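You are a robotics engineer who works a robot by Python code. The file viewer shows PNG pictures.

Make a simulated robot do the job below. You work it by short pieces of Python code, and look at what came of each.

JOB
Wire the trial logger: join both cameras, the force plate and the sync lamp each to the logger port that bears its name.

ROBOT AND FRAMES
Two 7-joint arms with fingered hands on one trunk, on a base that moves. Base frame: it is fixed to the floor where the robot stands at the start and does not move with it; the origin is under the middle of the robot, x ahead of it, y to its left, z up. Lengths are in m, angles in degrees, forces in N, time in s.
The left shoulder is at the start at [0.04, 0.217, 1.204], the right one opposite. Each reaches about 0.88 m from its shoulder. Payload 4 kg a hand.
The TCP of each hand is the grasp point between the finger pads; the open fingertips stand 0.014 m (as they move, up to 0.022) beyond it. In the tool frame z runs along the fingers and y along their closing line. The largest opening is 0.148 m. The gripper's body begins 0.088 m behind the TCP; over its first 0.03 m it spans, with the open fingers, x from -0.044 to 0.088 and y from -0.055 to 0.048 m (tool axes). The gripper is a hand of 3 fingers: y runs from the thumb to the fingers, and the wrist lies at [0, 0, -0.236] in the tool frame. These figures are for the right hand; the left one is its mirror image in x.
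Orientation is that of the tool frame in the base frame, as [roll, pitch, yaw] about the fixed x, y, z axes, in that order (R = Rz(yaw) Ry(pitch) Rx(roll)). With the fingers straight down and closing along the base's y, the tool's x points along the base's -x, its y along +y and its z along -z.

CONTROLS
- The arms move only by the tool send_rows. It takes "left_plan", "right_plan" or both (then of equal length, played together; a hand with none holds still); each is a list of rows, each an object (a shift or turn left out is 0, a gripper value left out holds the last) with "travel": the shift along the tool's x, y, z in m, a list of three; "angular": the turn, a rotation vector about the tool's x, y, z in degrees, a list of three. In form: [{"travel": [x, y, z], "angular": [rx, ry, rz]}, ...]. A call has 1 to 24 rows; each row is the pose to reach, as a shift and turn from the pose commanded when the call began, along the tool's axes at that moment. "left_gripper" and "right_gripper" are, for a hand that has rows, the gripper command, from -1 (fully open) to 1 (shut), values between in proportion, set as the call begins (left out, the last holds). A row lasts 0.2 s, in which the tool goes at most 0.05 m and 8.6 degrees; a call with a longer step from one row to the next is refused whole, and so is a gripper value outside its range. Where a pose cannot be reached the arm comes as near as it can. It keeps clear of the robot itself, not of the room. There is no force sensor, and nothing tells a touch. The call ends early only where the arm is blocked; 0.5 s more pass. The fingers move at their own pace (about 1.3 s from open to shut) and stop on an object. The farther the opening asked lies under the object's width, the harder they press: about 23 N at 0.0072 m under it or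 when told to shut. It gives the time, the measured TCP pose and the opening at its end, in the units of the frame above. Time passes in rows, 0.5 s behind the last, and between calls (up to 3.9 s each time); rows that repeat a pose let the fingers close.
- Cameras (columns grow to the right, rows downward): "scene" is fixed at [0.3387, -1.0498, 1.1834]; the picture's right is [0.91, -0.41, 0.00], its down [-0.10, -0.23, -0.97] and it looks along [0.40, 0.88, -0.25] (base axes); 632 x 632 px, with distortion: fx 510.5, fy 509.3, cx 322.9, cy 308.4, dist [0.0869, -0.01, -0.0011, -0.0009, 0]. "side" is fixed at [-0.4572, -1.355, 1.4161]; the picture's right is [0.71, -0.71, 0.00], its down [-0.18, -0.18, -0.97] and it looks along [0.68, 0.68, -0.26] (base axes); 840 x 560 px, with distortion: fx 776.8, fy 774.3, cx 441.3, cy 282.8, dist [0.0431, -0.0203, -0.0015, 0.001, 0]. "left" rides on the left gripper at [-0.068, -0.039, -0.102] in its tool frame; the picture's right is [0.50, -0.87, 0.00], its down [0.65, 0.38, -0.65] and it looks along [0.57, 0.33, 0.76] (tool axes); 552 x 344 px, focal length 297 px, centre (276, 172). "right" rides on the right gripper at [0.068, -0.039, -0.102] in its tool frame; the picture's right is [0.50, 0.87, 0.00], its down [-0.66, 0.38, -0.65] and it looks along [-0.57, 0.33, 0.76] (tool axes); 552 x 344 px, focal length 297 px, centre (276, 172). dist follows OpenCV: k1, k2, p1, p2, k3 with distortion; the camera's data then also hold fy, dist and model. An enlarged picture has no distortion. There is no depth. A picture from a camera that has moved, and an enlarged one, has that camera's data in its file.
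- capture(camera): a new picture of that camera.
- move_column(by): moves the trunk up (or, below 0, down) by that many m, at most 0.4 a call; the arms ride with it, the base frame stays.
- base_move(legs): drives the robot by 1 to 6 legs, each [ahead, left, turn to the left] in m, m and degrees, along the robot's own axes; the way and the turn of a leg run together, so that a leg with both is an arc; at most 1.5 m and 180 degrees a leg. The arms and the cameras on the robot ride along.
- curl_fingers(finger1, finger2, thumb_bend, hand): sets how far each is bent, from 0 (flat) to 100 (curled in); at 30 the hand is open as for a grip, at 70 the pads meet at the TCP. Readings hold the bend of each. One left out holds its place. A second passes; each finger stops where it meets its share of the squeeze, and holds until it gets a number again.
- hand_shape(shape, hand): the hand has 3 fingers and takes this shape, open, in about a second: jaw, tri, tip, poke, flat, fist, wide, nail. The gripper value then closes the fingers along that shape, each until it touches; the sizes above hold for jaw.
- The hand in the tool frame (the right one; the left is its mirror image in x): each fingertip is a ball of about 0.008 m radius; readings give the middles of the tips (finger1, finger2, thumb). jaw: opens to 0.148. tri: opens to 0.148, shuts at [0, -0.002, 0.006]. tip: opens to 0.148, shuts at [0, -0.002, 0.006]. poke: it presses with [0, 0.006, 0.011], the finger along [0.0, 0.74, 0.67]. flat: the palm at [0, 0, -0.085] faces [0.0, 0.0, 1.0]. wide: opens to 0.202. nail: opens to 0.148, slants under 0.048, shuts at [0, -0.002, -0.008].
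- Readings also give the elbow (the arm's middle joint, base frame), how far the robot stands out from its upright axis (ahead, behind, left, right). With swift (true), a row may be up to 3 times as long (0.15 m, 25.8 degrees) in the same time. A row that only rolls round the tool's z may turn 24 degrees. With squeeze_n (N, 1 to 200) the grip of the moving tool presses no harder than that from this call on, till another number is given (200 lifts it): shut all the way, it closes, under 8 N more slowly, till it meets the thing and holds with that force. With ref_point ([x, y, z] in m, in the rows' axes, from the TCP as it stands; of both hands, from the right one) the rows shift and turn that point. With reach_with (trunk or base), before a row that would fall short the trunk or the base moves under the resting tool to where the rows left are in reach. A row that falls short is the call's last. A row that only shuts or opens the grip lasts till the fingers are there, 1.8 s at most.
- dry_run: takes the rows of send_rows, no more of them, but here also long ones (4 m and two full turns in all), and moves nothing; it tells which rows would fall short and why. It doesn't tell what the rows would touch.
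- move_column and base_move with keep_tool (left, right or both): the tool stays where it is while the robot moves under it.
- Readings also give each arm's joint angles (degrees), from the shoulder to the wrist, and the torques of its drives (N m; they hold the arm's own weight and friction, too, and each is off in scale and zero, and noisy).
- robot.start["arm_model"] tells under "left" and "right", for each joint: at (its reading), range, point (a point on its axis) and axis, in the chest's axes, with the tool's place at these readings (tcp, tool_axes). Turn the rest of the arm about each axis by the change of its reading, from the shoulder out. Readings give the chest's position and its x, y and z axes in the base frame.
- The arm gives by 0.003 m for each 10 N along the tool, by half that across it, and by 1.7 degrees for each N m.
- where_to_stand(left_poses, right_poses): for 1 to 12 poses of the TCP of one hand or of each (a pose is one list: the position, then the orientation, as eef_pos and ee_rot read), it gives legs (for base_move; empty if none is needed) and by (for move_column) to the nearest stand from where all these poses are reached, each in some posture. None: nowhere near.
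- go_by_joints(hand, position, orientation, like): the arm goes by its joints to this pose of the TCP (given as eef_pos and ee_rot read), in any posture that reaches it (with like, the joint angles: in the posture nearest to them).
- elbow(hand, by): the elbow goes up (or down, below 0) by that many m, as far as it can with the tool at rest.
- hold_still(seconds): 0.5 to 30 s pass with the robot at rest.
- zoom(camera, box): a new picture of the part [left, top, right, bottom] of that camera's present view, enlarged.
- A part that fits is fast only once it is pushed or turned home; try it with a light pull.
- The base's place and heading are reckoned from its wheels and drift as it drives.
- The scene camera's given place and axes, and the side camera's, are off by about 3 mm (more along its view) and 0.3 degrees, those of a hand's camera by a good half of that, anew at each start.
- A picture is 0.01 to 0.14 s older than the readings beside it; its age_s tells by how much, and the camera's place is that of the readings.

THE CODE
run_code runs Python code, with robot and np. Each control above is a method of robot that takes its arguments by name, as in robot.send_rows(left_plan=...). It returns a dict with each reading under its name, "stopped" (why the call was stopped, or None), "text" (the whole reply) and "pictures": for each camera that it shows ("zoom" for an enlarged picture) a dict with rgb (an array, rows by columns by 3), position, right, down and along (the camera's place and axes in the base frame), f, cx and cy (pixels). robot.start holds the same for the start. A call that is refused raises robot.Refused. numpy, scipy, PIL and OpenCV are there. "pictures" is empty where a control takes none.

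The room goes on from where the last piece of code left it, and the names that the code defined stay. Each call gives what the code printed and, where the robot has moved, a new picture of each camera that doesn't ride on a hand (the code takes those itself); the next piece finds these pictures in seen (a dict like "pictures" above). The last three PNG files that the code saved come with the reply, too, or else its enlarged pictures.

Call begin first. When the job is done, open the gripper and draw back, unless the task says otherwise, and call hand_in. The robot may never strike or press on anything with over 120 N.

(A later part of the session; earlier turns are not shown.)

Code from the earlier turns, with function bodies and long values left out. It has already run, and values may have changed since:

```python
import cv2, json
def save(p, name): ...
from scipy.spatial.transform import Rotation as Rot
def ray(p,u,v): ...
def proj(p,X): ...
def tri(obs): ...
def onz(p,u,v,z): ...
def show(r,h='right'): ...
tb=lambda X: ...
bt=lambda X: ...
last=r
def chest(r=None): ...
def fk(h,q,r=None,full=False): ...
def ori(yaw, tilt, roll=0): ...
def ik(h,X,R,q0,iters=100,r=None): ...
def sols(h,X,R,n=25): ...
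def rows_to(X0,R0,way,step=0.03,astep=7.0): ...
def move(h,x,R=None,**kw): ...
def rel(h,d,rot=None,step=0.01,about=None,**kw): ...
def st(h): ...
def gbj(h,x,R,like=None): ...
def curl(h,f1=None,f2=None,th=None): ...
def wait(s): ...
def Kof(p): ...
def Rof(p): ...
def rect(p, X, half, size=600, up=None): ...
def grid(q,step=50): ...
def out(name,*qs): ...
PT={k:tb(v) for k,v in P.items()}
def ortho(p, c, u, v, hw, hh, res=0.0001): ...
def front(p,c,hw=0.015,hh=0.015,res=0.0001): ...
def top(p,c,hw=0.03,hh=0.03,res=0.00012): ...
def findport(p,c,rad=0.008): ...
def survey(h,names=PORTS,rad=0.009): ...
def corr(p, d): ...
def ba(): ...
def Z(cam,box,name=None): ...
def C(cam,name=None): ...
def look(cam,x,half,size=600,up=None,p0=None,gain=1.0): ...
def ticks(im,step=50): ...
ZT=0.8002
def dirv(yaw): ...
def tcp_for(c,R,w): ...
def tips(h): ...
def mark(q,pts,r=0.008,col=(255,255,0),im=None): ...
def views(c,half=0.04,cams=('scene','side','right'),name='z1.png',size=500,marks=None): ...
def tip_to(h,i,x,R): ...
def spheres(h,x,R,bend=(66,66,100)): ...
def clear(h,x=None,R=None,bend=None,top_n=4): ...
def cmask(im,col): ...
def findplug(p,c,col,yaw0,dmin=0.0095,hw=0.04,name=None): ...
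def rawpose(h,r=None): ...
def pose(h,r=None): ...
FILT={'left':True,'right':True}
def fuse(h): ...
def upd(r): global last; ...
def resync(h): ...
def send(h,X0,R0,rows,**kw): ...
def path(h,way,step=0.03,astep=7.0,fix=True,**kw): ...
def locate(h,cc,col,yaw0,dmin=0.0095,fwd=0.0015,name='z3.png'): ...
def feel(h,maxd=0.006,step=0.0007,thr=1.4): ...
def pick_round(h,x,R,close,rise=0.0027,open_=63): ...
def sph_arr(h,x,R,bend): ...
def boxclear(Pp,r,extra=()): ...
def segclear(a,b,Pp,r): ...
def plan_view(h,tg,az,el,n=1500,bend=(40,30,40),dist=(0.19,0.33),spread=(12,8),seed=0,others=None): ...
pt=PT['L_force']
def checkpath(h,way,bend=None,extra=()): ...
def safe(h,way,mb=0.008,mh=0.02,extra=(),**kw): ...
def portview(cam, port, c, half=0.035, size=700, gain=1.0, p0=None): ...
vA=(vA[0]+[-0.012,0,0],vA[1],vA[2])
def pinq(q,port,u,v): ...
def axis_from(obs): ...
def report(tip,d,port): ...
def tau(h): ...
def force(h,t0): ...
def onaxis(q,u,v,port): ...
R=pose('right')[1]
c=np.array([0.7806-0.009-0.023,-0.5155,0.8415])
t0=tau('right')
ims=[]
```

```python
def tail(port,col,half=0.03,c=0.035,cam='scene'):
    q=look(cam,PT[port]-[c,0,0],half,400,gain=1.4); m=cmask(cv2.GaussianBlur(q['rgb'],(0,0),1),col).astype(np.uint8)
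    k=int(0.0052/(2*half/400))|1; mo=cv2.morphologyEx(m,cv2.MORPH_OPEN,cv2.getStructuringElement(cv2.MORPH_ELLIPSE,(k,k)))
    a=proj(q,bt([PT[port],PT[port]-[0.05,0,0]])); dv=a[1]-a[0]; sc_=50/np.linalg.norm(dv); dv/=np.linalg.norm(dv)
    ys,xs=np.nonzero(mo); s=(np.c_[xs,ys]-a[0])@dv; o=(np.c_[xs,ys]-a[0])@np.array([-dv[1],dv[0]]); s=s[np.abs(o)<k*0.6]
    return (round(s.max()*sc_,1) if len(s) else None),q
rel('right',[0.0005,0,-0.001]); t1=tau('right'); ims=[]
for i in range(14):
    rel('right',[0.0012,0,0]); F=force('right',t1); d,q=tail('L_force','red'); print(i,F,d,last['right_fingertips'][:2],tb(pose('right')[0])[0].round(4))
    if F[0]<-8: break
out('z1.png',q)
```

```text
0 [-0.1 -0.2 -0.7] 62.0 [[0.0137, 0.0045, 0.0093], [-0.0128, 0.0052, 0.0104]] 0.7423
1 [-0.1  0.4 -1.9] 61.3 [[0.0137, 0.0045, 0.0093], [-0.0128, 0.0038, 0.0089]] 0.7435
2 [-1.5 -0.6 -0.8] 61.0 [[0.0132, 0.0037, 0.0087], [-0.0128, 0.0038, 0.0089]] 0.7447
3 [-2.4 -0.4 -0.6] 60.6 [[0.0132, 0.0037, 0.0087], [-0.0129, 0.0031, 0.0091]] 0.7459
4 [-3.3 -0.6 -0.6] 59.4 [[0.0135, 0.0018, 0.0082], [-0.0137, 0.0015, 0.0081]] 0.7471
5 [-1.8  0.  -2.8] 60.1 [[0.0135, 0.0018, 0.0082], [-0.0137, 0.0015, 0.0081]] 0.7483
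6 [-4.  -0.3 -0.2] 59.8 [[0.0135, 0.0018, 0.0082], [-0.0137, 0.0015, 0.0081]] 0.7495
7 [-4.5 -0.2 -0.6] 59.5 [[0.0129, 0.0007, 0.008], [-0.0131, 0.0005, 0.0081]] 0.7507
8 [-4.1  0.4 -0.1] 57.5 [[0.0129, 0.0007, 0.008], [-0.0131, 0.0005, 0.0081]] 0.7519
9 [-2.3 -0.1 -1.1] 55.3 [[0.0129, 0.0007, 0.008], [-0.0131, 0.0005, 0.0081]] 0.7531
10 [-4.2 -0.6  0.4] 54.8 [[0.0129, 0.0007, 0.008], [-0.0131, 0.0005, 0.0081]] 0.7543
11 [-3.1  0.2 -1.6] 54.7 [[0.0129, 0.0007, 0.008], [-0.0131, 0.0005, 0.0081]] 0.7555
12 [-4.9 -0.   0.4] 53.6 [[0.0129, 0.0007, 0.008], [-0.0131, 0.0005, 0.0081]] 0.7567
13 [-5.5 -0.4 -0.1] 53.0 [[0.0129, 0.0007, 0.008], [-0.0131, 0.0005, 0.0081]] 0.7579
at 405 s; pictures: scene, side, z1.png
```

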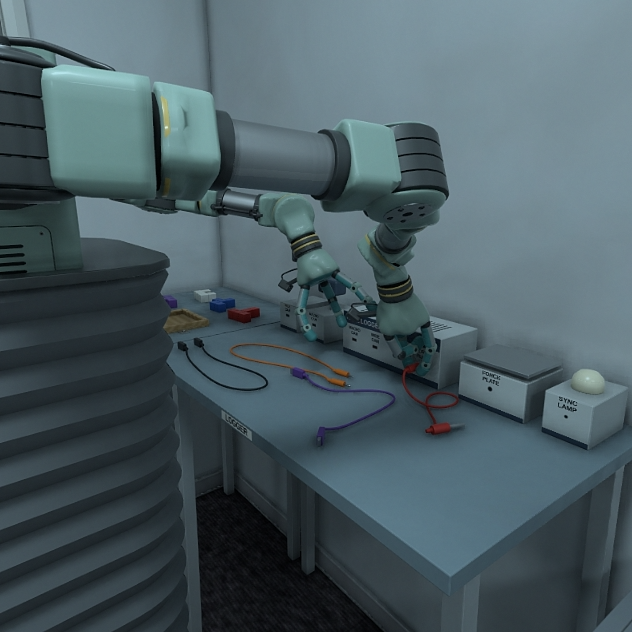

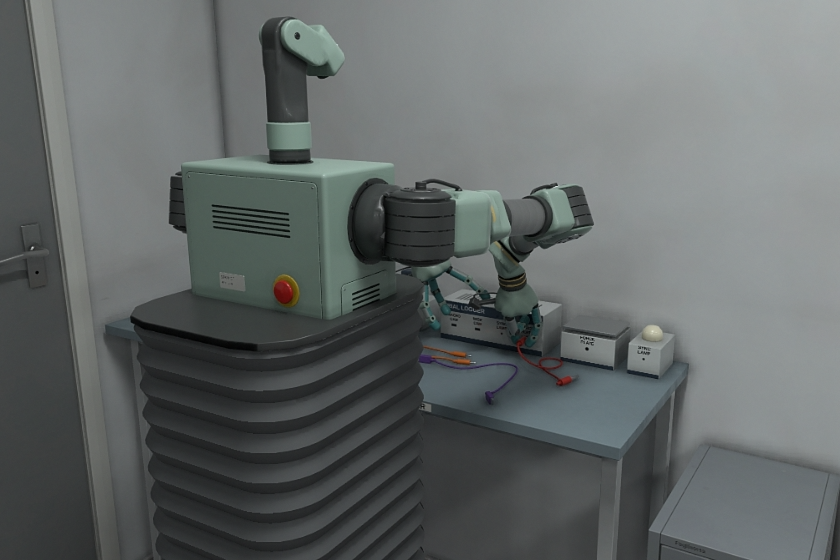

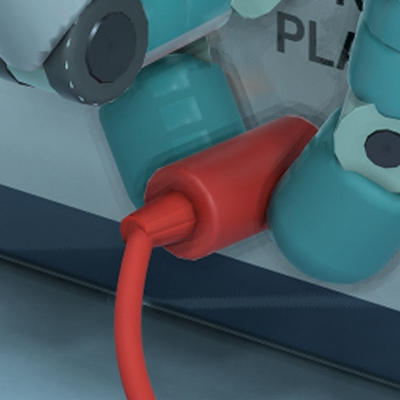

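```python
def axial(h,el=18,up='f1'):
    sx=1 if h=='right' else -1
    return ori(0,90-el)@Rot.from_rotvec([0,0,np.radians(60*sx)]).as_matrix()
rel('right',[-0.007,0,0],step=0.004)
curl('right',61,61); FILT['right']=True
rel('right',[-0.012,0,0.0],step=0.006); rel('right',[-0.03,0,0.05],step=0.015)
print(tail('L_force','red')[0])
safe('left',[(vA[0]+[-0.02,0.10,0.03],vA[1])])
Ra=axial('right'); xa=np.array([0.750,-0.516,0.8402])-tb(Ra@np.array([0,0,0.006]))
q,ok=ik('right',bt(xa),Ra,last['right_joint angles']); print(q.round(),ok,[tb(p).round(3) for p in fk('right',q,full=True)[2][3:6]])
print(clear('right',xa,Ra,(58,58,58),6))
safe('right',[([0.66,-0.53,0.93],ori(0,40)),(xa+[-0.075,0,0.06],Ra)]); st('right')
curl('right',45,45); upd(robot.hand_shape(shape='tri',hand='right')); wait(1.0)
upd(robot.send_rows(right_plan=[{}]*3,right_gripper=0.42)); st('right'); print(last['right_grip_width'],tb(np.array(last['right_elbow'])))
```

```text
52.9
[  97.  -11. -144.  100. -161.   85.   24.] False [array([ 0.497, -0.537,  1.231]), array([ 0.508, -0.48 ,  1.157]), array([ 0.471, -0.38 ,  1.001])]
[(('f10', 'logger'), np.float64(12.3)), (('th1', 'table'), np.float64(15.8)), (('f21', 'table'), np.float64(15.8)), (('th0', 'table'), np.float64(16.1)), (('f20', 'table'), np.float64(16.1)), (('th2', 'table'), np.float64(18.1))]
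['right hand out of reach, approached as far as the arm can: row 5 (row 5: joint 3, 5 at its end (1 is at the shoulder); short by 0.004 m and 7.0 degrees)']
pose error mm 30.1 deg 59.9
right tb [ 0.6614 -0.529   0.928 ] yaw -9.2 tilt 41.9 roll 5.9 q [113, 14, -147, 119, -165, 64, -55] bend [61.0, 61.0, 99.0] tips [[0.0213, 0.0119, 0.0058], [-0.0208, 0.0124, 0.0058], [0.001, 0.0279, -0.0385]]
right tb [ 0.6606 -0.5292  0.9286] yaw -8.6 tilt 41.7 roll 5.5 q [113, 14, -147, 119, -165, 64, -55] bend [59.0, 59.0, 59.0] tips [[0.0251, 0.0138, 0.0065], [-0.0249, 0.0138, 0.006], [-0.0003, -0.0293, 0.0051]]
0.0403 [ 0.4819 -0.6976  1.3312]
at 419 s; pictures: scene, side, 719_zoom.png
```

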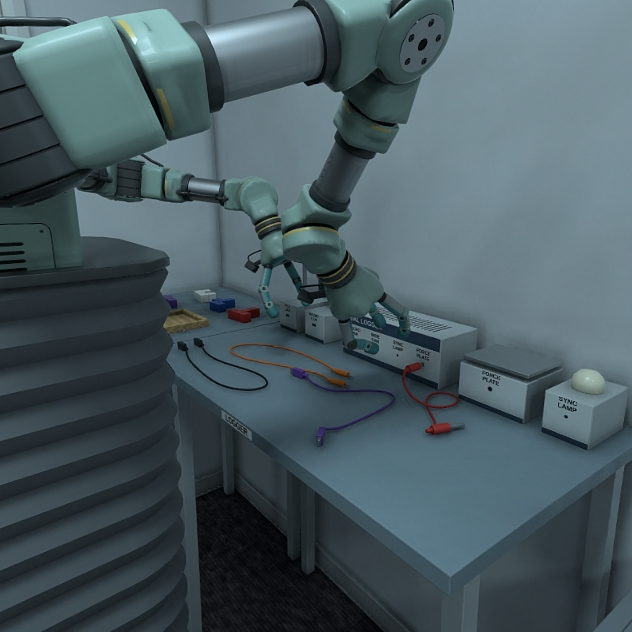

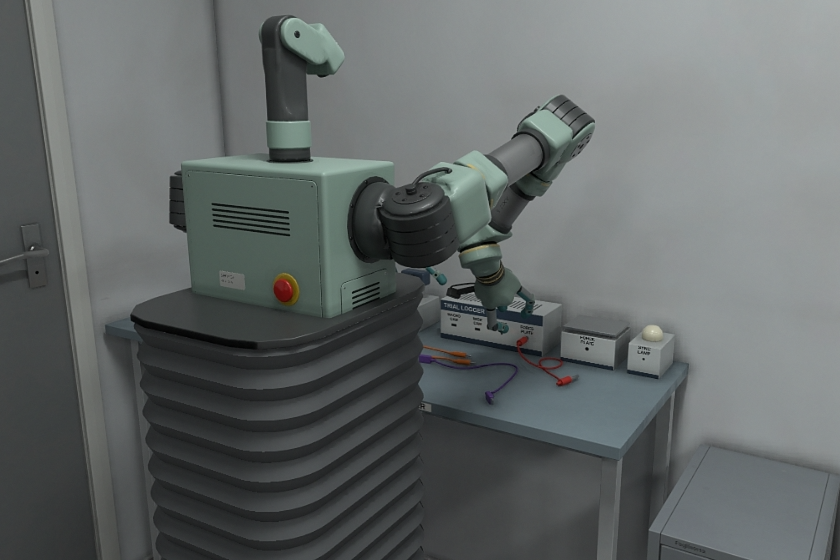

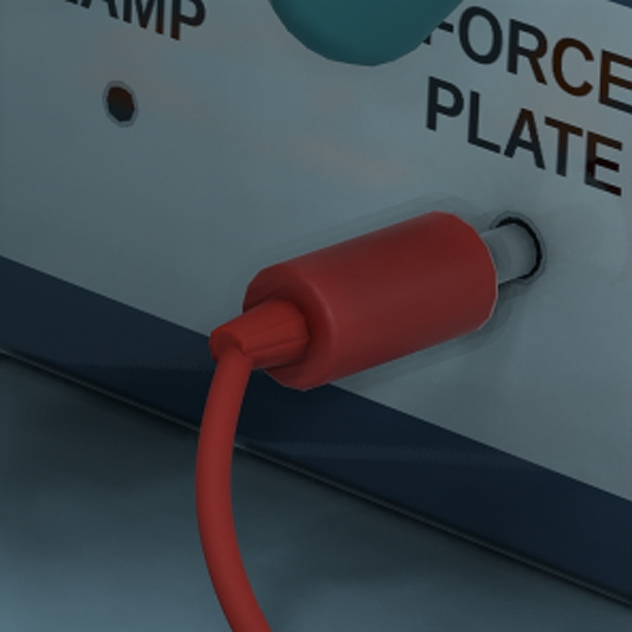

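```python
print(last['chest position'])
for nm,rz in [('f1 up',60),('thumb up',180)]:
  for el in (18,30):
    Ra=ori(0,90-el)@Rot.from_rotvec([0,0,np.radians(rz)]).as_matrix(); xa=np.array([0.750,-0.516,0.8402])-tb(Ra@np.array([0,0,0.006]))
    print(nm,el)
    S=sorted(sols('right',bt(xa),Ra,30),key=lambda q:q[2])
    for q in S[::2]: print('  ',q.round(0), tb(fk('right',q,full=True)[2][3]).round(2))
```

```text
[0.2042, -0.3743, 1.2162]
f1 up 18
   [  82.   10. -144.   91.   26.  -92. -129.] [ 0.5  -0.67  1.15]
   [  71.   20. -122.   91.  142.   89.  -22.] [ 0.47 -0.73  1.09]
   [  58.   25. -100.   91.    5.  -83. -169.] [ 0.43 -0.75  1.03]
   [ 38.  23. -68.  91.  -8. -71. 162.] [ 0.36 -0.74  0.95]
   [ 12. -11.  -7.  91. -12. -39.  82.] [ 0.25 -0.55  0.87]
   [ 12. -15.  -2.  91.  -9. -37.  74.] [ 0.24 -0.53  0.88]
f1 up 30
   [  72.   24. -113.   94.   25.  -81. -167.] [ 0.47 -0.75  1.1 ]
   [ 59.  26. -93.  94. 155.  81. -50.] [ 0.43 -0.76  1.04]
   [ 53.  26. -84.  94.  18. -80. 169.] [ 0.42 -0.76  1.02]
   [ 22.   5. -28.  94.   4. -69. 113.] [ 0.3  -0.65  0.89]
   [ 17. -20.   3.  94.  -1. -58.  70.] [ 0.27 -0.5   0.9 ]
   [ 17. -20.   3.  94.  -1. -58.  70.] [ 0.27 -0.5   0.9 ]
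   [  17.  -20.    4.   94.  149.   58. -141.] [ 0.27 -0.5   0.9 ]
thumb up 18
   [  82.   10. -144.   91.   26.  -92.   -9.] [ 0.5  -0.67  1.15]
   [  82.   10. -144.   91.   26.  -92.   -9.] [ 0.5  -0.67  1.15]
   [ 50.  25. -87.  91. 134.  79.  75.] [ 0.41 -0.76  1.  ]
   [ 35.  22. -63.  91. -10. -69. -82.] [ 0.35 -0.74  0.94]
   [ 28.  18. -51.  91. -13. -63. -94.] [ 0.33 -0.72  0.91]
   [  12.  -10.   -8.   91.  -12.  -39. -156.] [ 0.25 -0.56  0.87]
thumb up 30
   [  89.   10. -144.   94.   32.  -77.  -19.] [ 0.5  -0.68  1.19]
   [  86.   14. -138.   94.   31.  -78.  -25.] [ 0.5  -0.7   1.17]
   [  82.   18. -129.   94.   29.  -79.  -33.] [ 0.49 -0.72  1.15]
   [ 34.  19. -53.  94.  10. -76. -99.] [ 0.36 -0.72  0.94]
   [ 20.   0. -21.  94. 146.  67.   8.] [ 0.29 -0.62  0.88]
at 419 s; pictures: none, as the robot has not moved
```

```python
safe('left',[([0.62,-0.12,1.0],ori(200,0))])
safe('right',[([0.62,-0.60,1.05],ori(-10,20))]); st('right')
q0=np.array(last['right_joint angles']); done=False
for tgt,Rr in [([0.63,-0.62,1.05],ori(180,-35)),([0.63,-0.62,1.05],ori(90,0)),([0.63,-0.62,1.05],ori(120,-20))]:
    q,ok=ik('right',bt(tgt),Rr,[110,30,-135,110,60,-60,-50]); print(q.round(),ok)
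    if not ok: continue
    ps=[fk('right',q0+(q-q0)*s) for s in np.linspace(0,1,15)]; pp=np.array([tb(p[0]) for p in ps]); print(pp.min(0),pp.max(0),min(boxclear(*sph_arr('right',tb(p[0]),p[1],(59,59,59))[:2]) for p in ps))
    try:
        r=gbj('right',tgt,Rr,q); resync('right'); done=True; break
    except robot.Refused as e: print(e)
st('right')
```

```text
right tb [ 0.6203 -0.5995  1.05  ] yaw -9.9 tilt 19.9 roll -0.1 q [125, 34, -128, 115, -111, 73, -113] bend [58.0, 58.0, 59.0] tips [[0.0255, 0.0142, 0.0053], [-0.0263, 0.0148, 0.0063], [-0.0003, -0.0293, 0.0051]]
[ 131.   36. -140.  126.   78.  -59.  -67.] True
[ 0.5308 -0.62    1.0421] [ 0.6623 -0.4126  1.1371] 0.19765167072765616
right tb [ 0.6298 -0.6192  1.05  ] yaw 179.9 tilt -35.2 roll -0.2 q [127, 40, -134, 127, 80, -66, -66] bend [58.0, 58.0, 59.0] tips [[0.0255, 0.0142, 0.0053], [-0.0263, 0.0148, 0.0063], [-0.0003, -0.0293, 0.0051]]
at 429 s; pictures: scene, side
```

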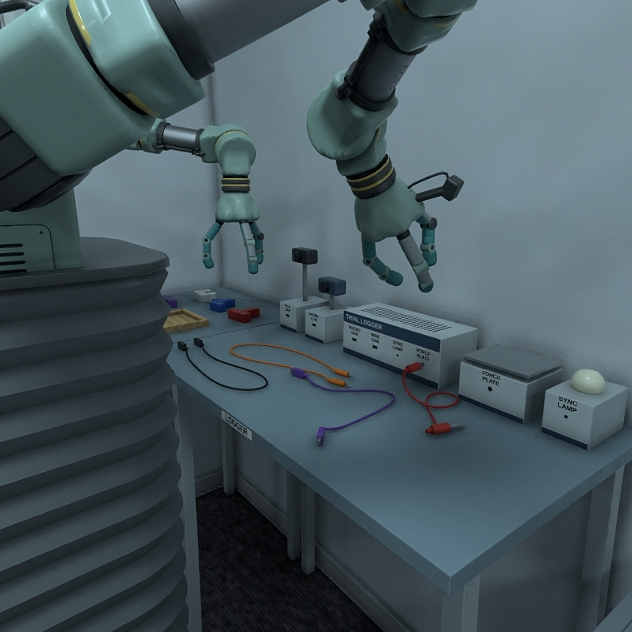

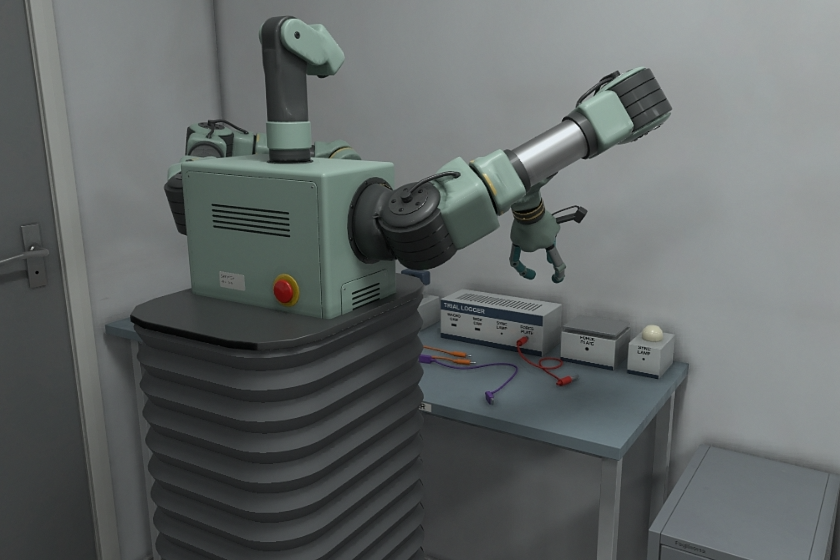

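```python
Ra=ori(180,-70); xa=np.array([0.7495,-0.516,0.8402])-tb(Ra@np.array([0,0,0.006])); print(xa,clear('right',xa,Ra,(58,58,58),6))
safe('right',[(xa+[-0.03,0,0.09],Ra),(xa+[0,0,0.035],Ra)]); st('right')
safe('right',[(xa,Ra)],step=0.008); st('right'); print(tips('right'))
tg=[pt,pt-[0.01,0,0]]
v=plan_view('left',tg,-72,-22)
if v: safe('left',[(v[0]+[-0.03,0.06,0.05],v[1]),v[:2]])
views(pt-[0.025,0,0],0.035,('scene','left','right'),'z1.png',500);
```

```text
[ 0.7439 -0.516   0.8423] [(('th0', 'logger'), np.float64(11.8)), (('f11', 'table'), np.float64(16.5)), (('f21', 'table'), np.float64(16.5)), (('f10', 'table'), np.float64(16.6)), (('f20', 'table'), np.float64(16.6)), (('f12', 'table'), np.float64(19.8))]
right tb [ 0.7449 -0.5162  0.8772] yaw 179.9 tilt -69.9 roll -0.0 q [79, 21, -125, 99, 23, -91, -29] bend [58.0, 58.0, 59.0] tips [[0.0255, 0.0142, 0.0053], [-0.0263, 0.0148, 0.0063], [-0.0003, -0.0293, 0.0051]]
right tb [ 0.7436 -0.5158  0.8422] yaw 179.9 tilt -70.0 roll -0.0 q [75, 20, -126, 94, 19, -90, -28] bend [58.0, 58.0, 59.0] tips [[0.0255, 0.0142, 0.0053], [-0.0263, 0.0148, 0.0063], [-0.0003, -0.0293, 0.0051]]
[[ 0.7437 -0.5413  0.827 ]
 [ 0.7444 -0.4895  0.8261]
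 [ 0.7584 -0.5155  0.868 ]]
view (-72, -22, 0.31, 28, np.float64(0.022), np.float64(0.062), np.float64(0.016), np.float64(0.017)) [ 0.6964 -0.364   0.9026] -147 [ 82.  23. -95.  70. -94.  70.  54.]
at 438 s; pictures: scene, side, z1.png
```

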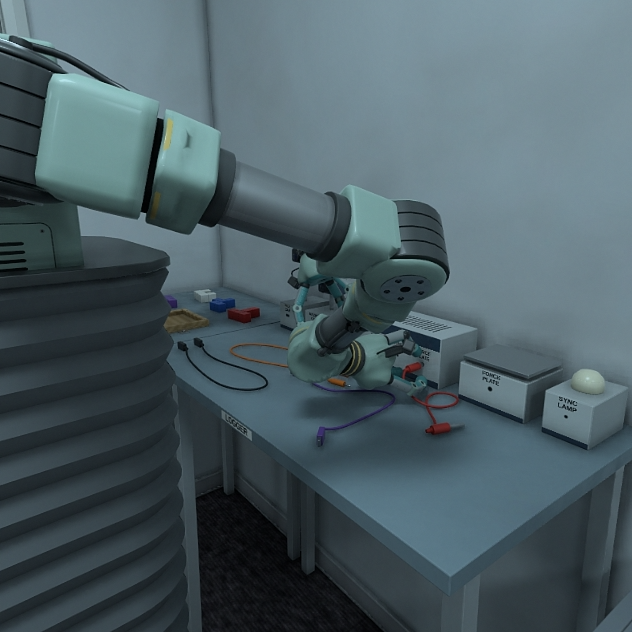

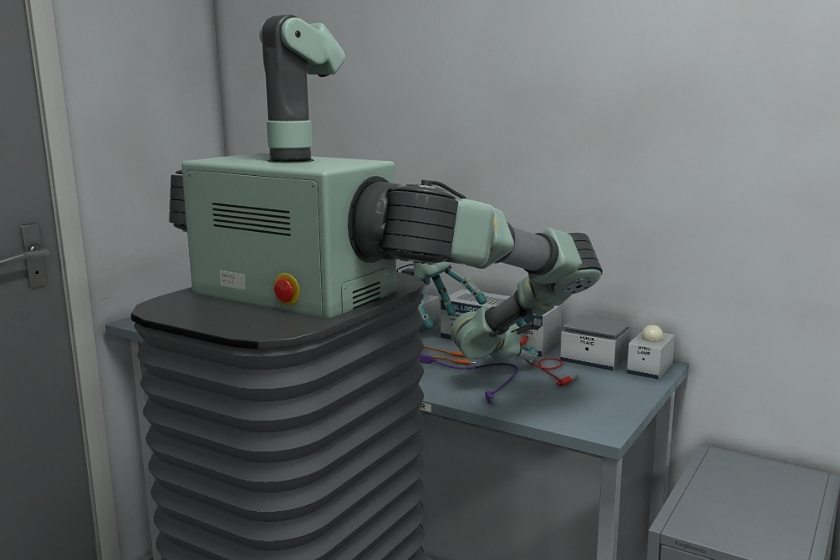

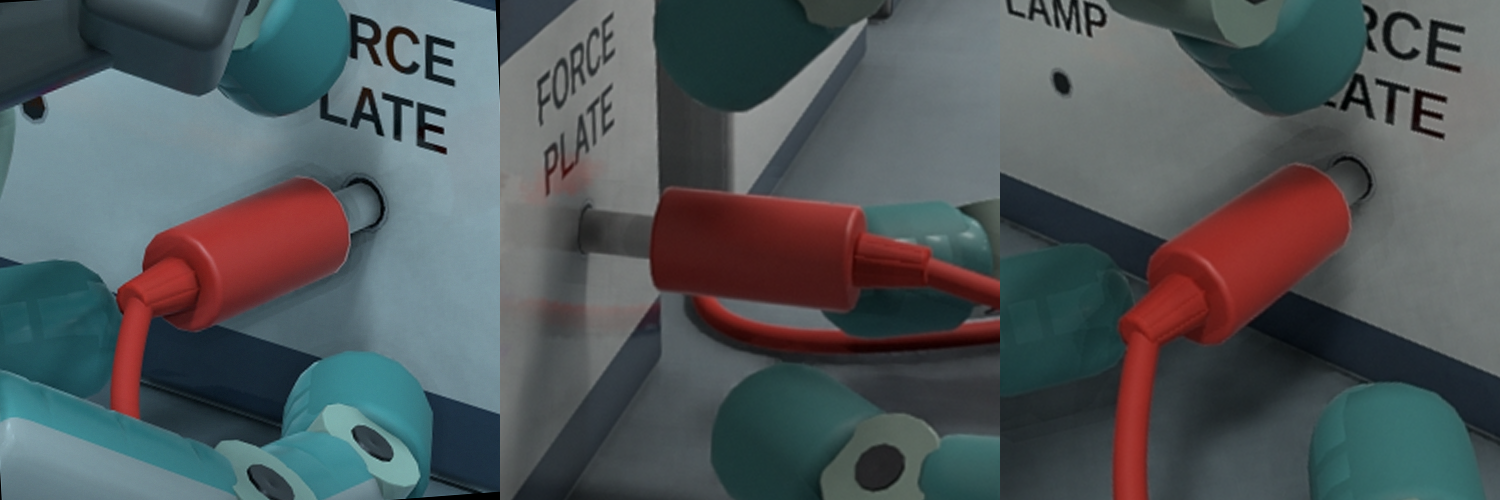

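```python
FILT['right']=False
t00=tau('right')
upd(robot.send_rows(right_plan=[{}]*4,right_gripper=1.0)); print(last['right_grip_width'],last['right_fingertips'],force('right',t00))
ims=[look('left',pt-[0.018,0,0],0.025,400)]
for i in range(14):
    rel('right',[0.0015,0,0]); F=force('right',t00); tp=tips('right'); print(i,F,tp[:,0],last['right_grip_width'],tb(rawpose('right')[0]),tb(pose('right')[0])[0].round(4))
    if i%4==3 or F[0]<-25: ims.append(look('left',pt-[0.018,0,0],0.025,400))
    if F[0]<-25: break
ims.append(look('left',pt-[0.018,0,0],0.025,400))
out('z1.png',*ims)
```

```text
0.0082 [[0.0098, 0.0062, 0.0057], [-0.0117, 0.0063, 0.0062], [0.0, -0.0119, 0.0056]] [ 0.  -0.4  3.5]
0 [-1.8 -1.1  3.7] [0.7482 0.7483 0.7538] 0.0085 [ 0.7448 -0.5165  0.8435] 0.7449
1 [-3.8 -0.7  3.4] [0.7493 0.749  0.7556] 0.0088 [ 0.7452 -0.5164  0.8436] 0.7464
2 [-6.2 -1.   3.8] [0.7508 0.751  0.7571] 0.0089 [ 0.7441 -0.5172  0.842 ] 0.7479
3 [-9.7 -1.6  5. ] [0.7523 0.7525 0.7586] 0.0086 [ 0.7446 -0.5171  0.842 ] 0.7494
4 [-13.   -1.3   5.9] [0.7538 0.754  0.7601] 0.0087 [ 0.7455 -0.5163  0.8423] 0.7509
5 [-15.2  -1.7   6.4] [0.7553 0.7555 0.7616] 0.009 [ 0.7458 -0.5168  0.8422] 0.7524
6 [-16.4  -1.9   7. ] [0.7568 0.757  0.7631] 0.009 [ 0.746  -0.5168  0.8422] 0.7539
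7 [-18.9  -2.4   7.5] [0.7583 0.7585 0.7646] 0.009 [ 0.7475 -0.5169  0.8429] 0.7554
8 [-13.7  -1.4   6.4] [0.7598 0.7603 0.7661] 0.0091 [ 0.7515 -0.5167  0.8431] 0.7569
9 [-15.   -2.3   6.8] [0.7613 0.7618 0.7676] 0.0091 [ 0.7535 -0.5158  0.8423] 0.7584
10 [-15.4  -2.3   8. ] [0.7628 0.7633 0.7691] 0.0091 [ 0.7525 -0.5166  0.8423] 0.7599
11 [-15.6  -2.1   8.3] [0.7643 0.7648 0.7706] 0.0091 [ 0.7552 -0.5175  0.8428] 0.7614
12 [-14.9  -2.2   7.7] [0.7658 0.7663 0.7721] 0.0093 [ 0.7553 -0.5175  0.8429] 0.7629
13 [-15.4  -2.3   7.6] [0.7673 0.7678 0.7736] 0.0093 [ 0.7575 -0.5156  0.8434] 0.7644
at 447 s; pictures: scene, side, z1.png
```

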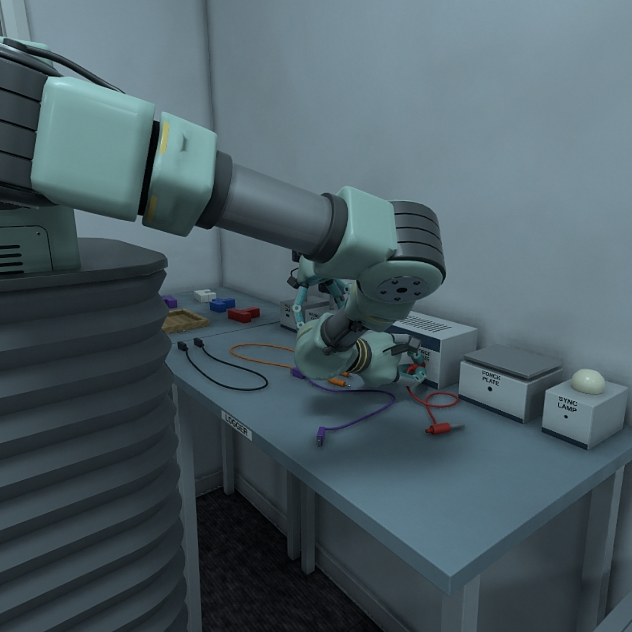

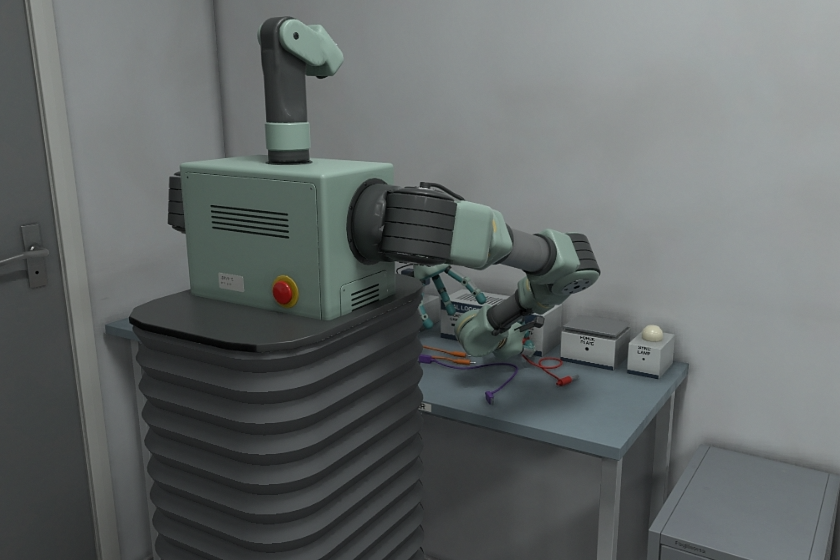

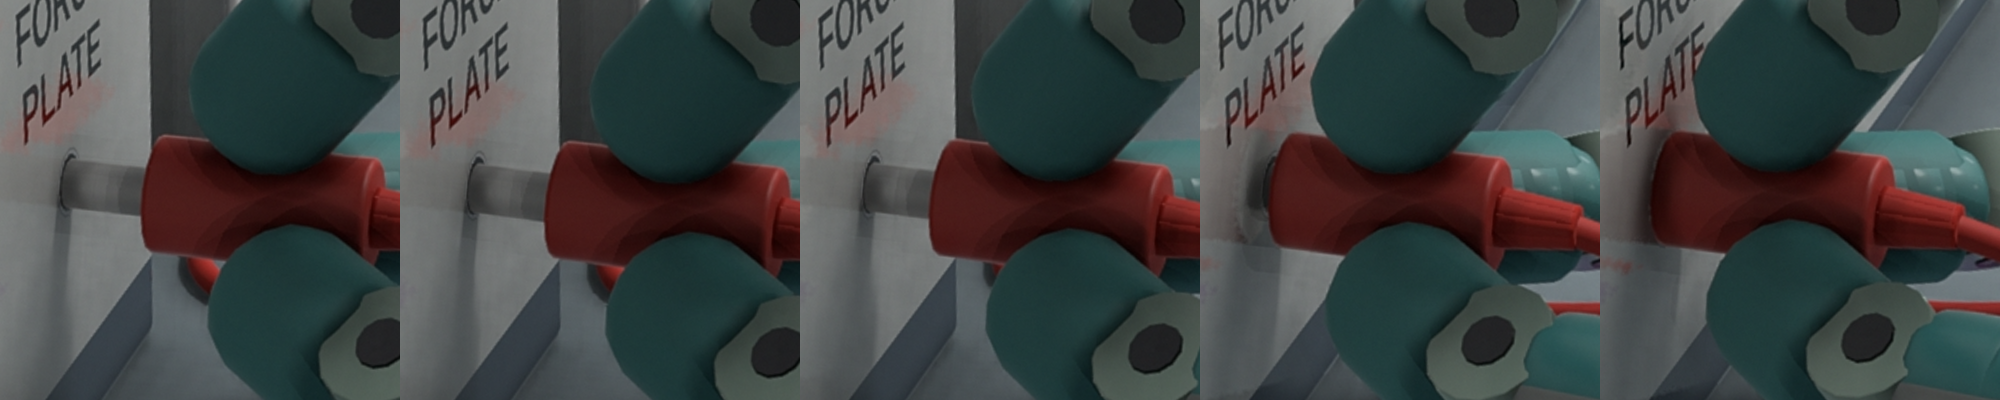

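```python
ims=[]
for i in range(5):
    rel('right',[0.0012,0,0.0006 if i<2 else 0]); F=force('right',t00); print(i,F,tb(rawpose('right')[0]),tb(pose('right')[0])[0].round(4))
    if F[0]<-22: break
ims.append(look('left',pt-[0.012,0,0],0.02,400))
for i in range(8):
    rel('right',[-0.003 if i<2 else -0.0012,0,0]); F=force('right',t00); print('pull',i,F,tb(rawpose('right')[0]),tb(pose('right')[0])[0].round(4))
    if F[0]>4: break
ims.append(look('left',pt-[0.012,0,0],0.02,400))
out('z1.png',*ims)
```

```text
0 [-16.2  -2.1   7.6] [ 0.7576 -0.5156  0.8435] 0.7656
1 [-17.4  -2.2   5.6] [ 0.7578 -0.5156  0.8437] 0.7668
2 [-23.   -3.    7.3] [ 0.7581 -0.5155  0.8438] 0.768
pull 0 [-17.1  -2.2   6.4] [ 0.7579 -0.5155  0.8437] 0.765
pull 1 [-10.2  -0.5   3.9] [ 0.7575 -0.5156  0.8438] 0.762
pull 2 [-9.1 -1.   4.5] [ 0.7574 -0.5156  0.8437] 0.7608
pull 3 [-6.3  0.7  3. ] [ 0.7573 -0.5157  0.8438] 0.7596
pull 4 [-3.4  0.4  1.5] [ 0.7572 -0.5158  0.8439] 0.7584
pull 5 [-2.2  0.9  2.3] [ 0.757  -0.5157  0.8438] 0.7572
pull 6 [0.2 1.5 0.3] [ 0.7558 -0.5166  0.8431] 0.756
pull 7 [2.5 0.9 1.7] [ 0.7556 -0.5165  0.8431] 0.7548
at 453 s; pictures: scene, side, z1.png
```

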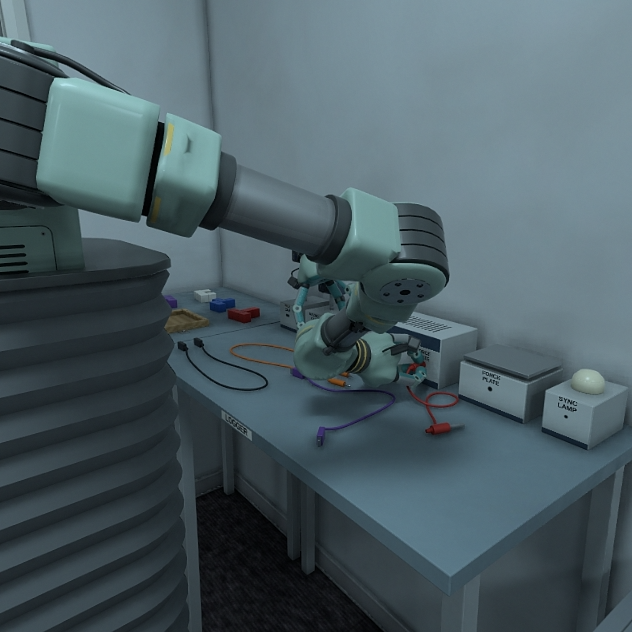

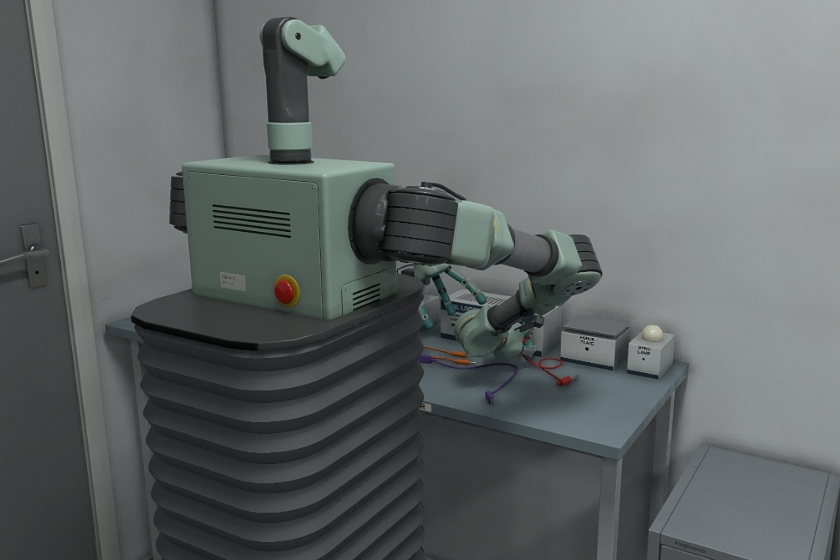

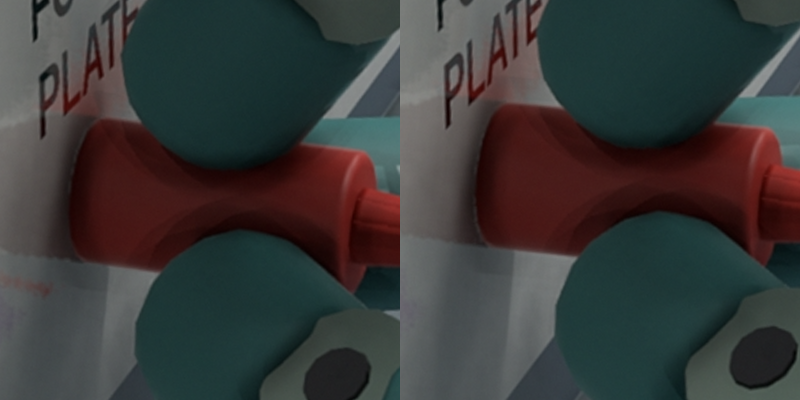

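```python
rel('right',[-0.0014,0,0]); print(force('right',t00),tb(rawpose('right')[0])); ims=[look('left',pt-[0.012,0,0],0.02,400)]
rel('right',[0.007,0,0],step=0.003); print(force('right',t00)); rel('right',[-0.004,0,0],step=0.003); print(force('right',t00))
upd(robot.send_rows(right_plan=[{}]*3,right_gripper=0.45)); print(last['right_grip_width'])
rel('right',[-0.008,0,0],step=0.008); FILT['right']=True
rel('right',[-0.005,0,0.04],step=0.01); rel('right',[-0.04,-0.04,0.06],step=0.02)
ims+=[look('left',pt-[0.012,0,0],0.02,400)]
out('z1.png',*ims); print(tail('L_force','red')[0])
safe('left',[(v[0]+[-0.04,0.12,0.06],v[1])])
safe('right',[([0.62,-0.68,0.98],ori(180,-20))]); st('right')
views([0.68,-0.62,0.81],0.14,('scene','side'),'z2.png',600);
```

```text
[5.9 2.  0.4] [ 0.7556 -0.5166  0.8431]
[-7.2  0.1  3.5]
[-1.6  0.7  2.5]
0.0414
40.2
right tb [ 0.6214 -0.6794  0.9794] yaw 179.9 tilt -20.0 roll 0.1 q [114, 49, -126, 116, 96, -71, -90] bend [59.0, 59.0, 58.0] tips [[0.0247, 0.0136, 0.0057], [-0.0244, 0.013, 0.0068], [-0.0004, -0.0276, 0.0062]]
at 466 s; pictures: scene, side, z1.png, z2.png
```

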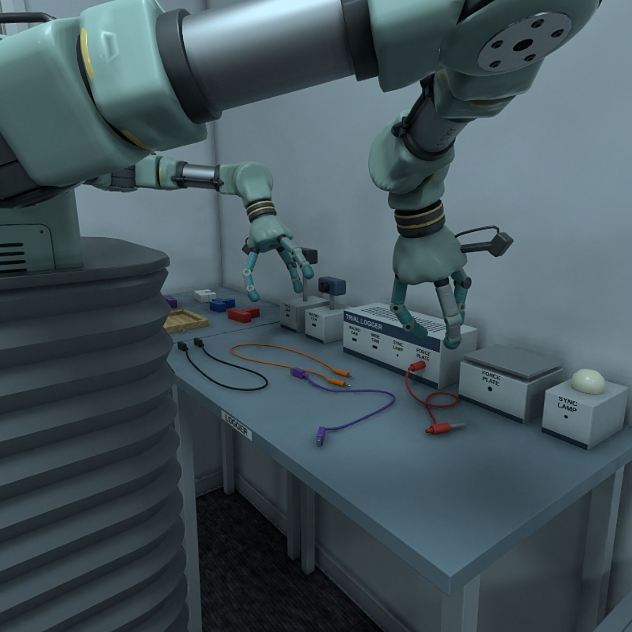

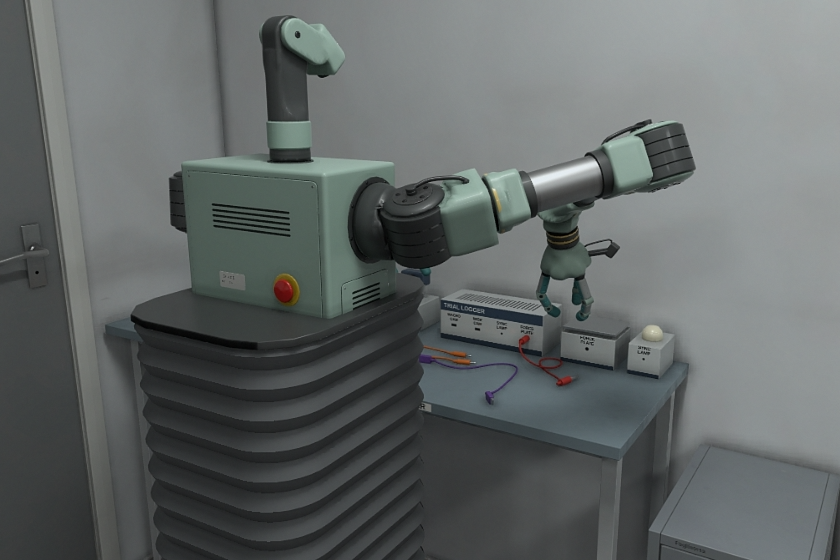

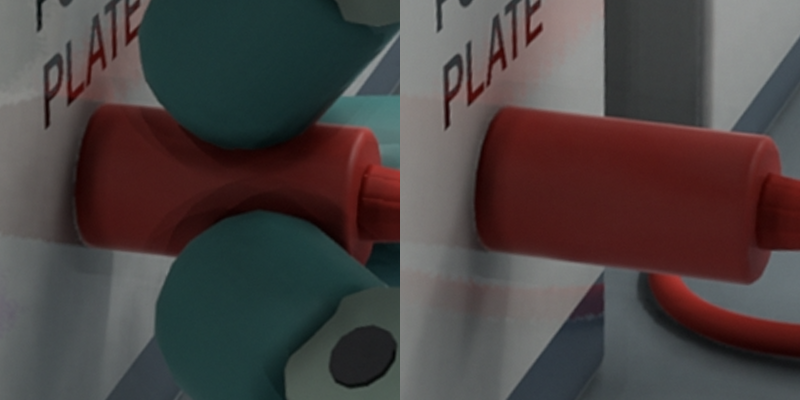

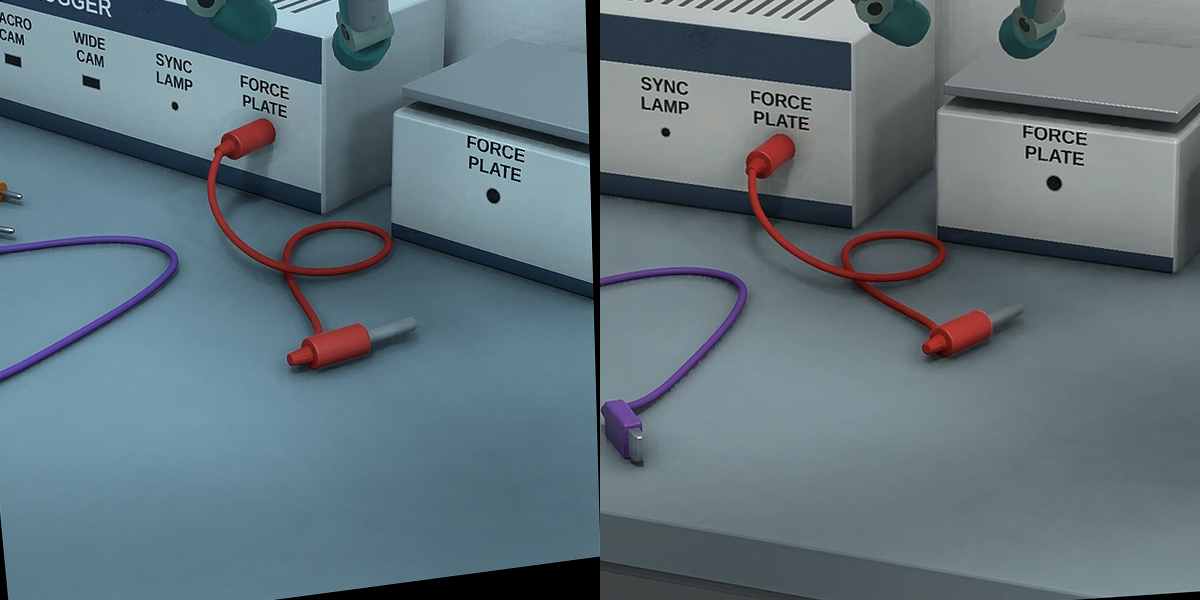

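```python
def pinch_mode(h,b=62):
    curl(h,35,35); curl(h,th=100); wait(1.5); curl(h,b,b); wait(0.8)
pinch_mode('right')
sc1=look('scene',[0.68,-0.62,0.81],0.14,600)
cb=tb(onz(sc1,342,346,ZT+0.0075)); print(cb)
R=ori(-5,20)
safe('right',[([0.62,-0.68,0.97],ori(90,0)),(tcp_for(cb+[0,0,0.09],R,0.012),R),(tcp_for(cb+[0,0,0.05],R,0.012),R)]); st('right')
cb,yaw=locate('right',cb,'red',-5,dmin=0.013,fwd=0.0005)
```

```text
[ 0.6582 -0.6613  0.8077]
right tb [ 0.6481 -0.6607  0.8599] yaw -5.1 tilt 19.8 roll 0.0 q [96, 42, -124, 105, 80, -63, 98] bend [62.0, 62.0, 100.0] tips [[0.0205, 0.0111, 0.0064], [-0.0206, 0.0115, 0.0059], [0.0001, 0.0294, -0.0382]]
plug [ 0.6564 -0.6588  0.8077] yaw -18.5 width 17.4 len 37.9
at 480 s; pictures: scene, side, z3.png
```

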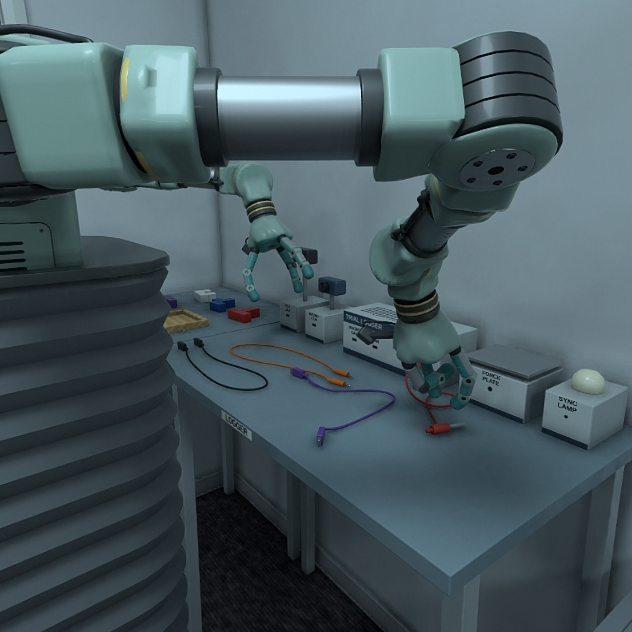

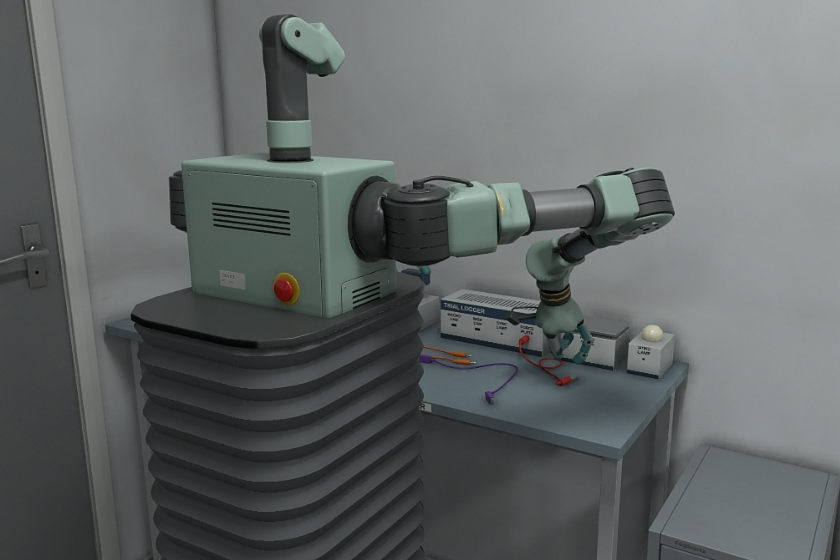

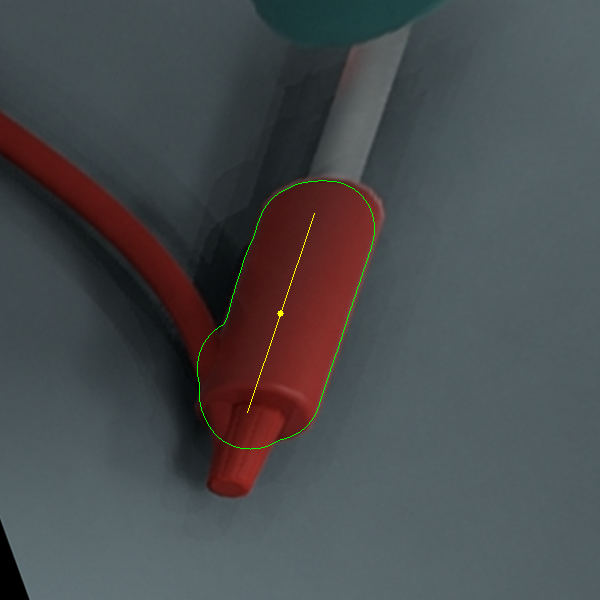

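```python
tl=cb-0.025*dirv(yaw); print(tl)
def arcpose(y,z):
    R=ori(y,20); c=tl+0.058*dirv(y); c[2]=z; return tcp_for(c,R,0.025),R
curl('right',64,64)
safe('right',[arcpose(-18,0.85)]); path('right',[arcpose(-18,0.8128)],step=0.008)
path('right',[arcpose(y,0.8128) for y in (-28,-38,-48,-60)],step=0.006,astep=4,fix=False)
rel('right',[0,0,0.035],step=0.01)
cb=tl+0.025*dirv(-50); R=ori(-50,20); curl('right',61,61)
safe('right',[(tcp_for(cb+[0,0,0.05],R,0.012),R)]); st('right')
cb,yaw=locate('right',cb,'red',-50,dmin=0.013,fwd=0.0005)
```

```text
[ 0.6332 -0.6511  0.8077]
right tb [ 0.6429 -0.6627  0.8601] yaw -50.0 tilt 20.0 roll -0.0 q [96, 33, -124, 100, 94, -82, 148] bend [61.0, 61.0, 100.0] tips [[0.021, 0.0117, 0.0062], [-0.0209, 0.0119, 0.0059], [-0.0001, 0.0292, -0.0379]]
plug [ 0.6484 -0.6688  0.8077] yaw -53.25 width 16.6 len 37.8
at 490 s; pictures: scene, side, z3.png
```

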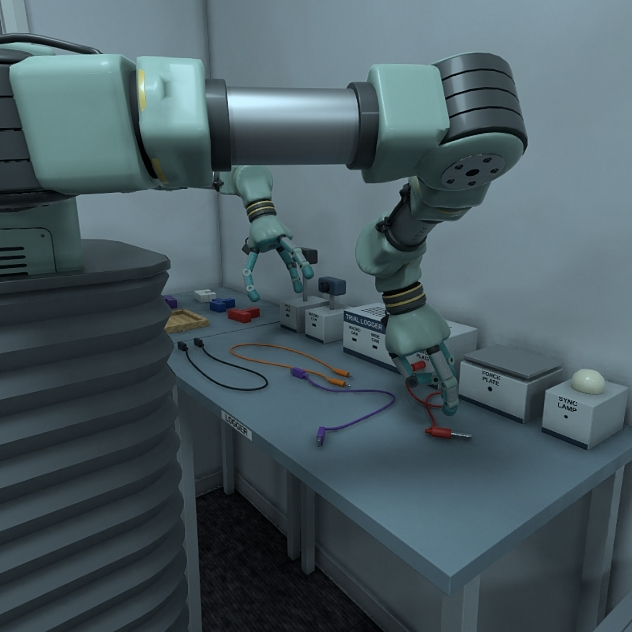

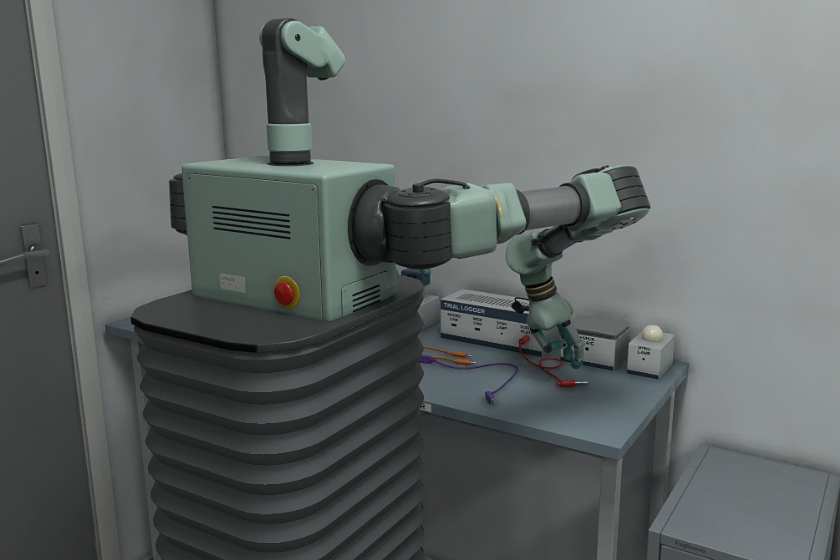

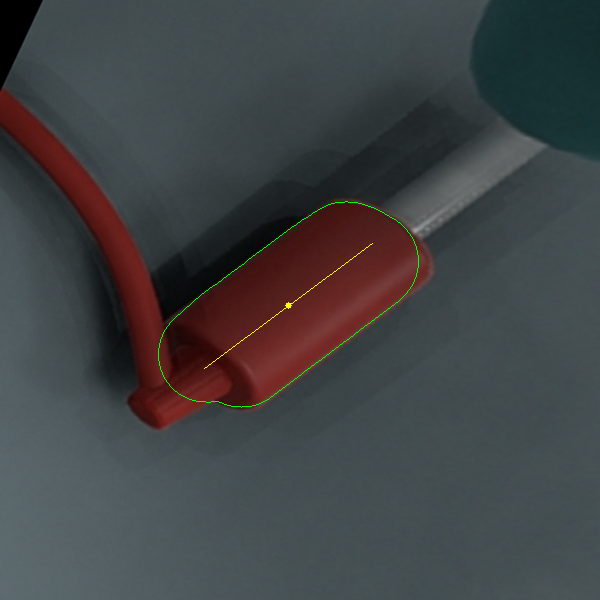

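```python
def pick2(h,cb,yaw,w,close,open_=63,back=0.002,tilt=20,zt=0.8140):
    R=ori(yaw,tilt); c=cb-back*dirv(yaw); x=tcp_for(c,R,w); x[2]=zt
    curl(h,open_,open_)
    move(h,x+[0,0,0.016],R,step=0.01); move(h,x+[0,0,0.003],R,step=0.004); move(h,x,R,step=0.004); FILT[h]=False
    t_=tau(h); print(tb(rawpose(h)[0]))
    curl(h,close,close); wait(1.0); print(last[h+'_bend'],last[h+'_fingertips'][:2],force(h,t_),tb(rawpose(h)[0]))
    for i in range(2):
        rel(h,[0,0,0.006],step=0.003); print(last[h+'_bend'],last[h+'_fingertips'][:2])
    FILT[h]=True
pick2('right',cb,yaw,0.012,69)
views(cb+[0,0,0.012],0.04,('scene','side','right'),'z2.png');
```

```text
[ 0.6422 -0.6611  0.8134]
[66.0, 66.0, 100.0] [[0.0114, 0.0048, 0.0081], [-0.0128, 0.0057, 0.0081]] [ 0.8 -1.7  4.9] [ 0.6427 -0.6606  0.817 ]
[66.0, 66.0, 100.0] [[0.0114, 0.0048, 0.0081], [-0.0128, 0.0057, 0.0081]]
[66.0, 66.0, 100.0] [[0.0114, 0.0048, 0.0081], [-0.0128, 0.0057, 0.0081]]
at 499 s; pictures: scene, side, z2.png
```

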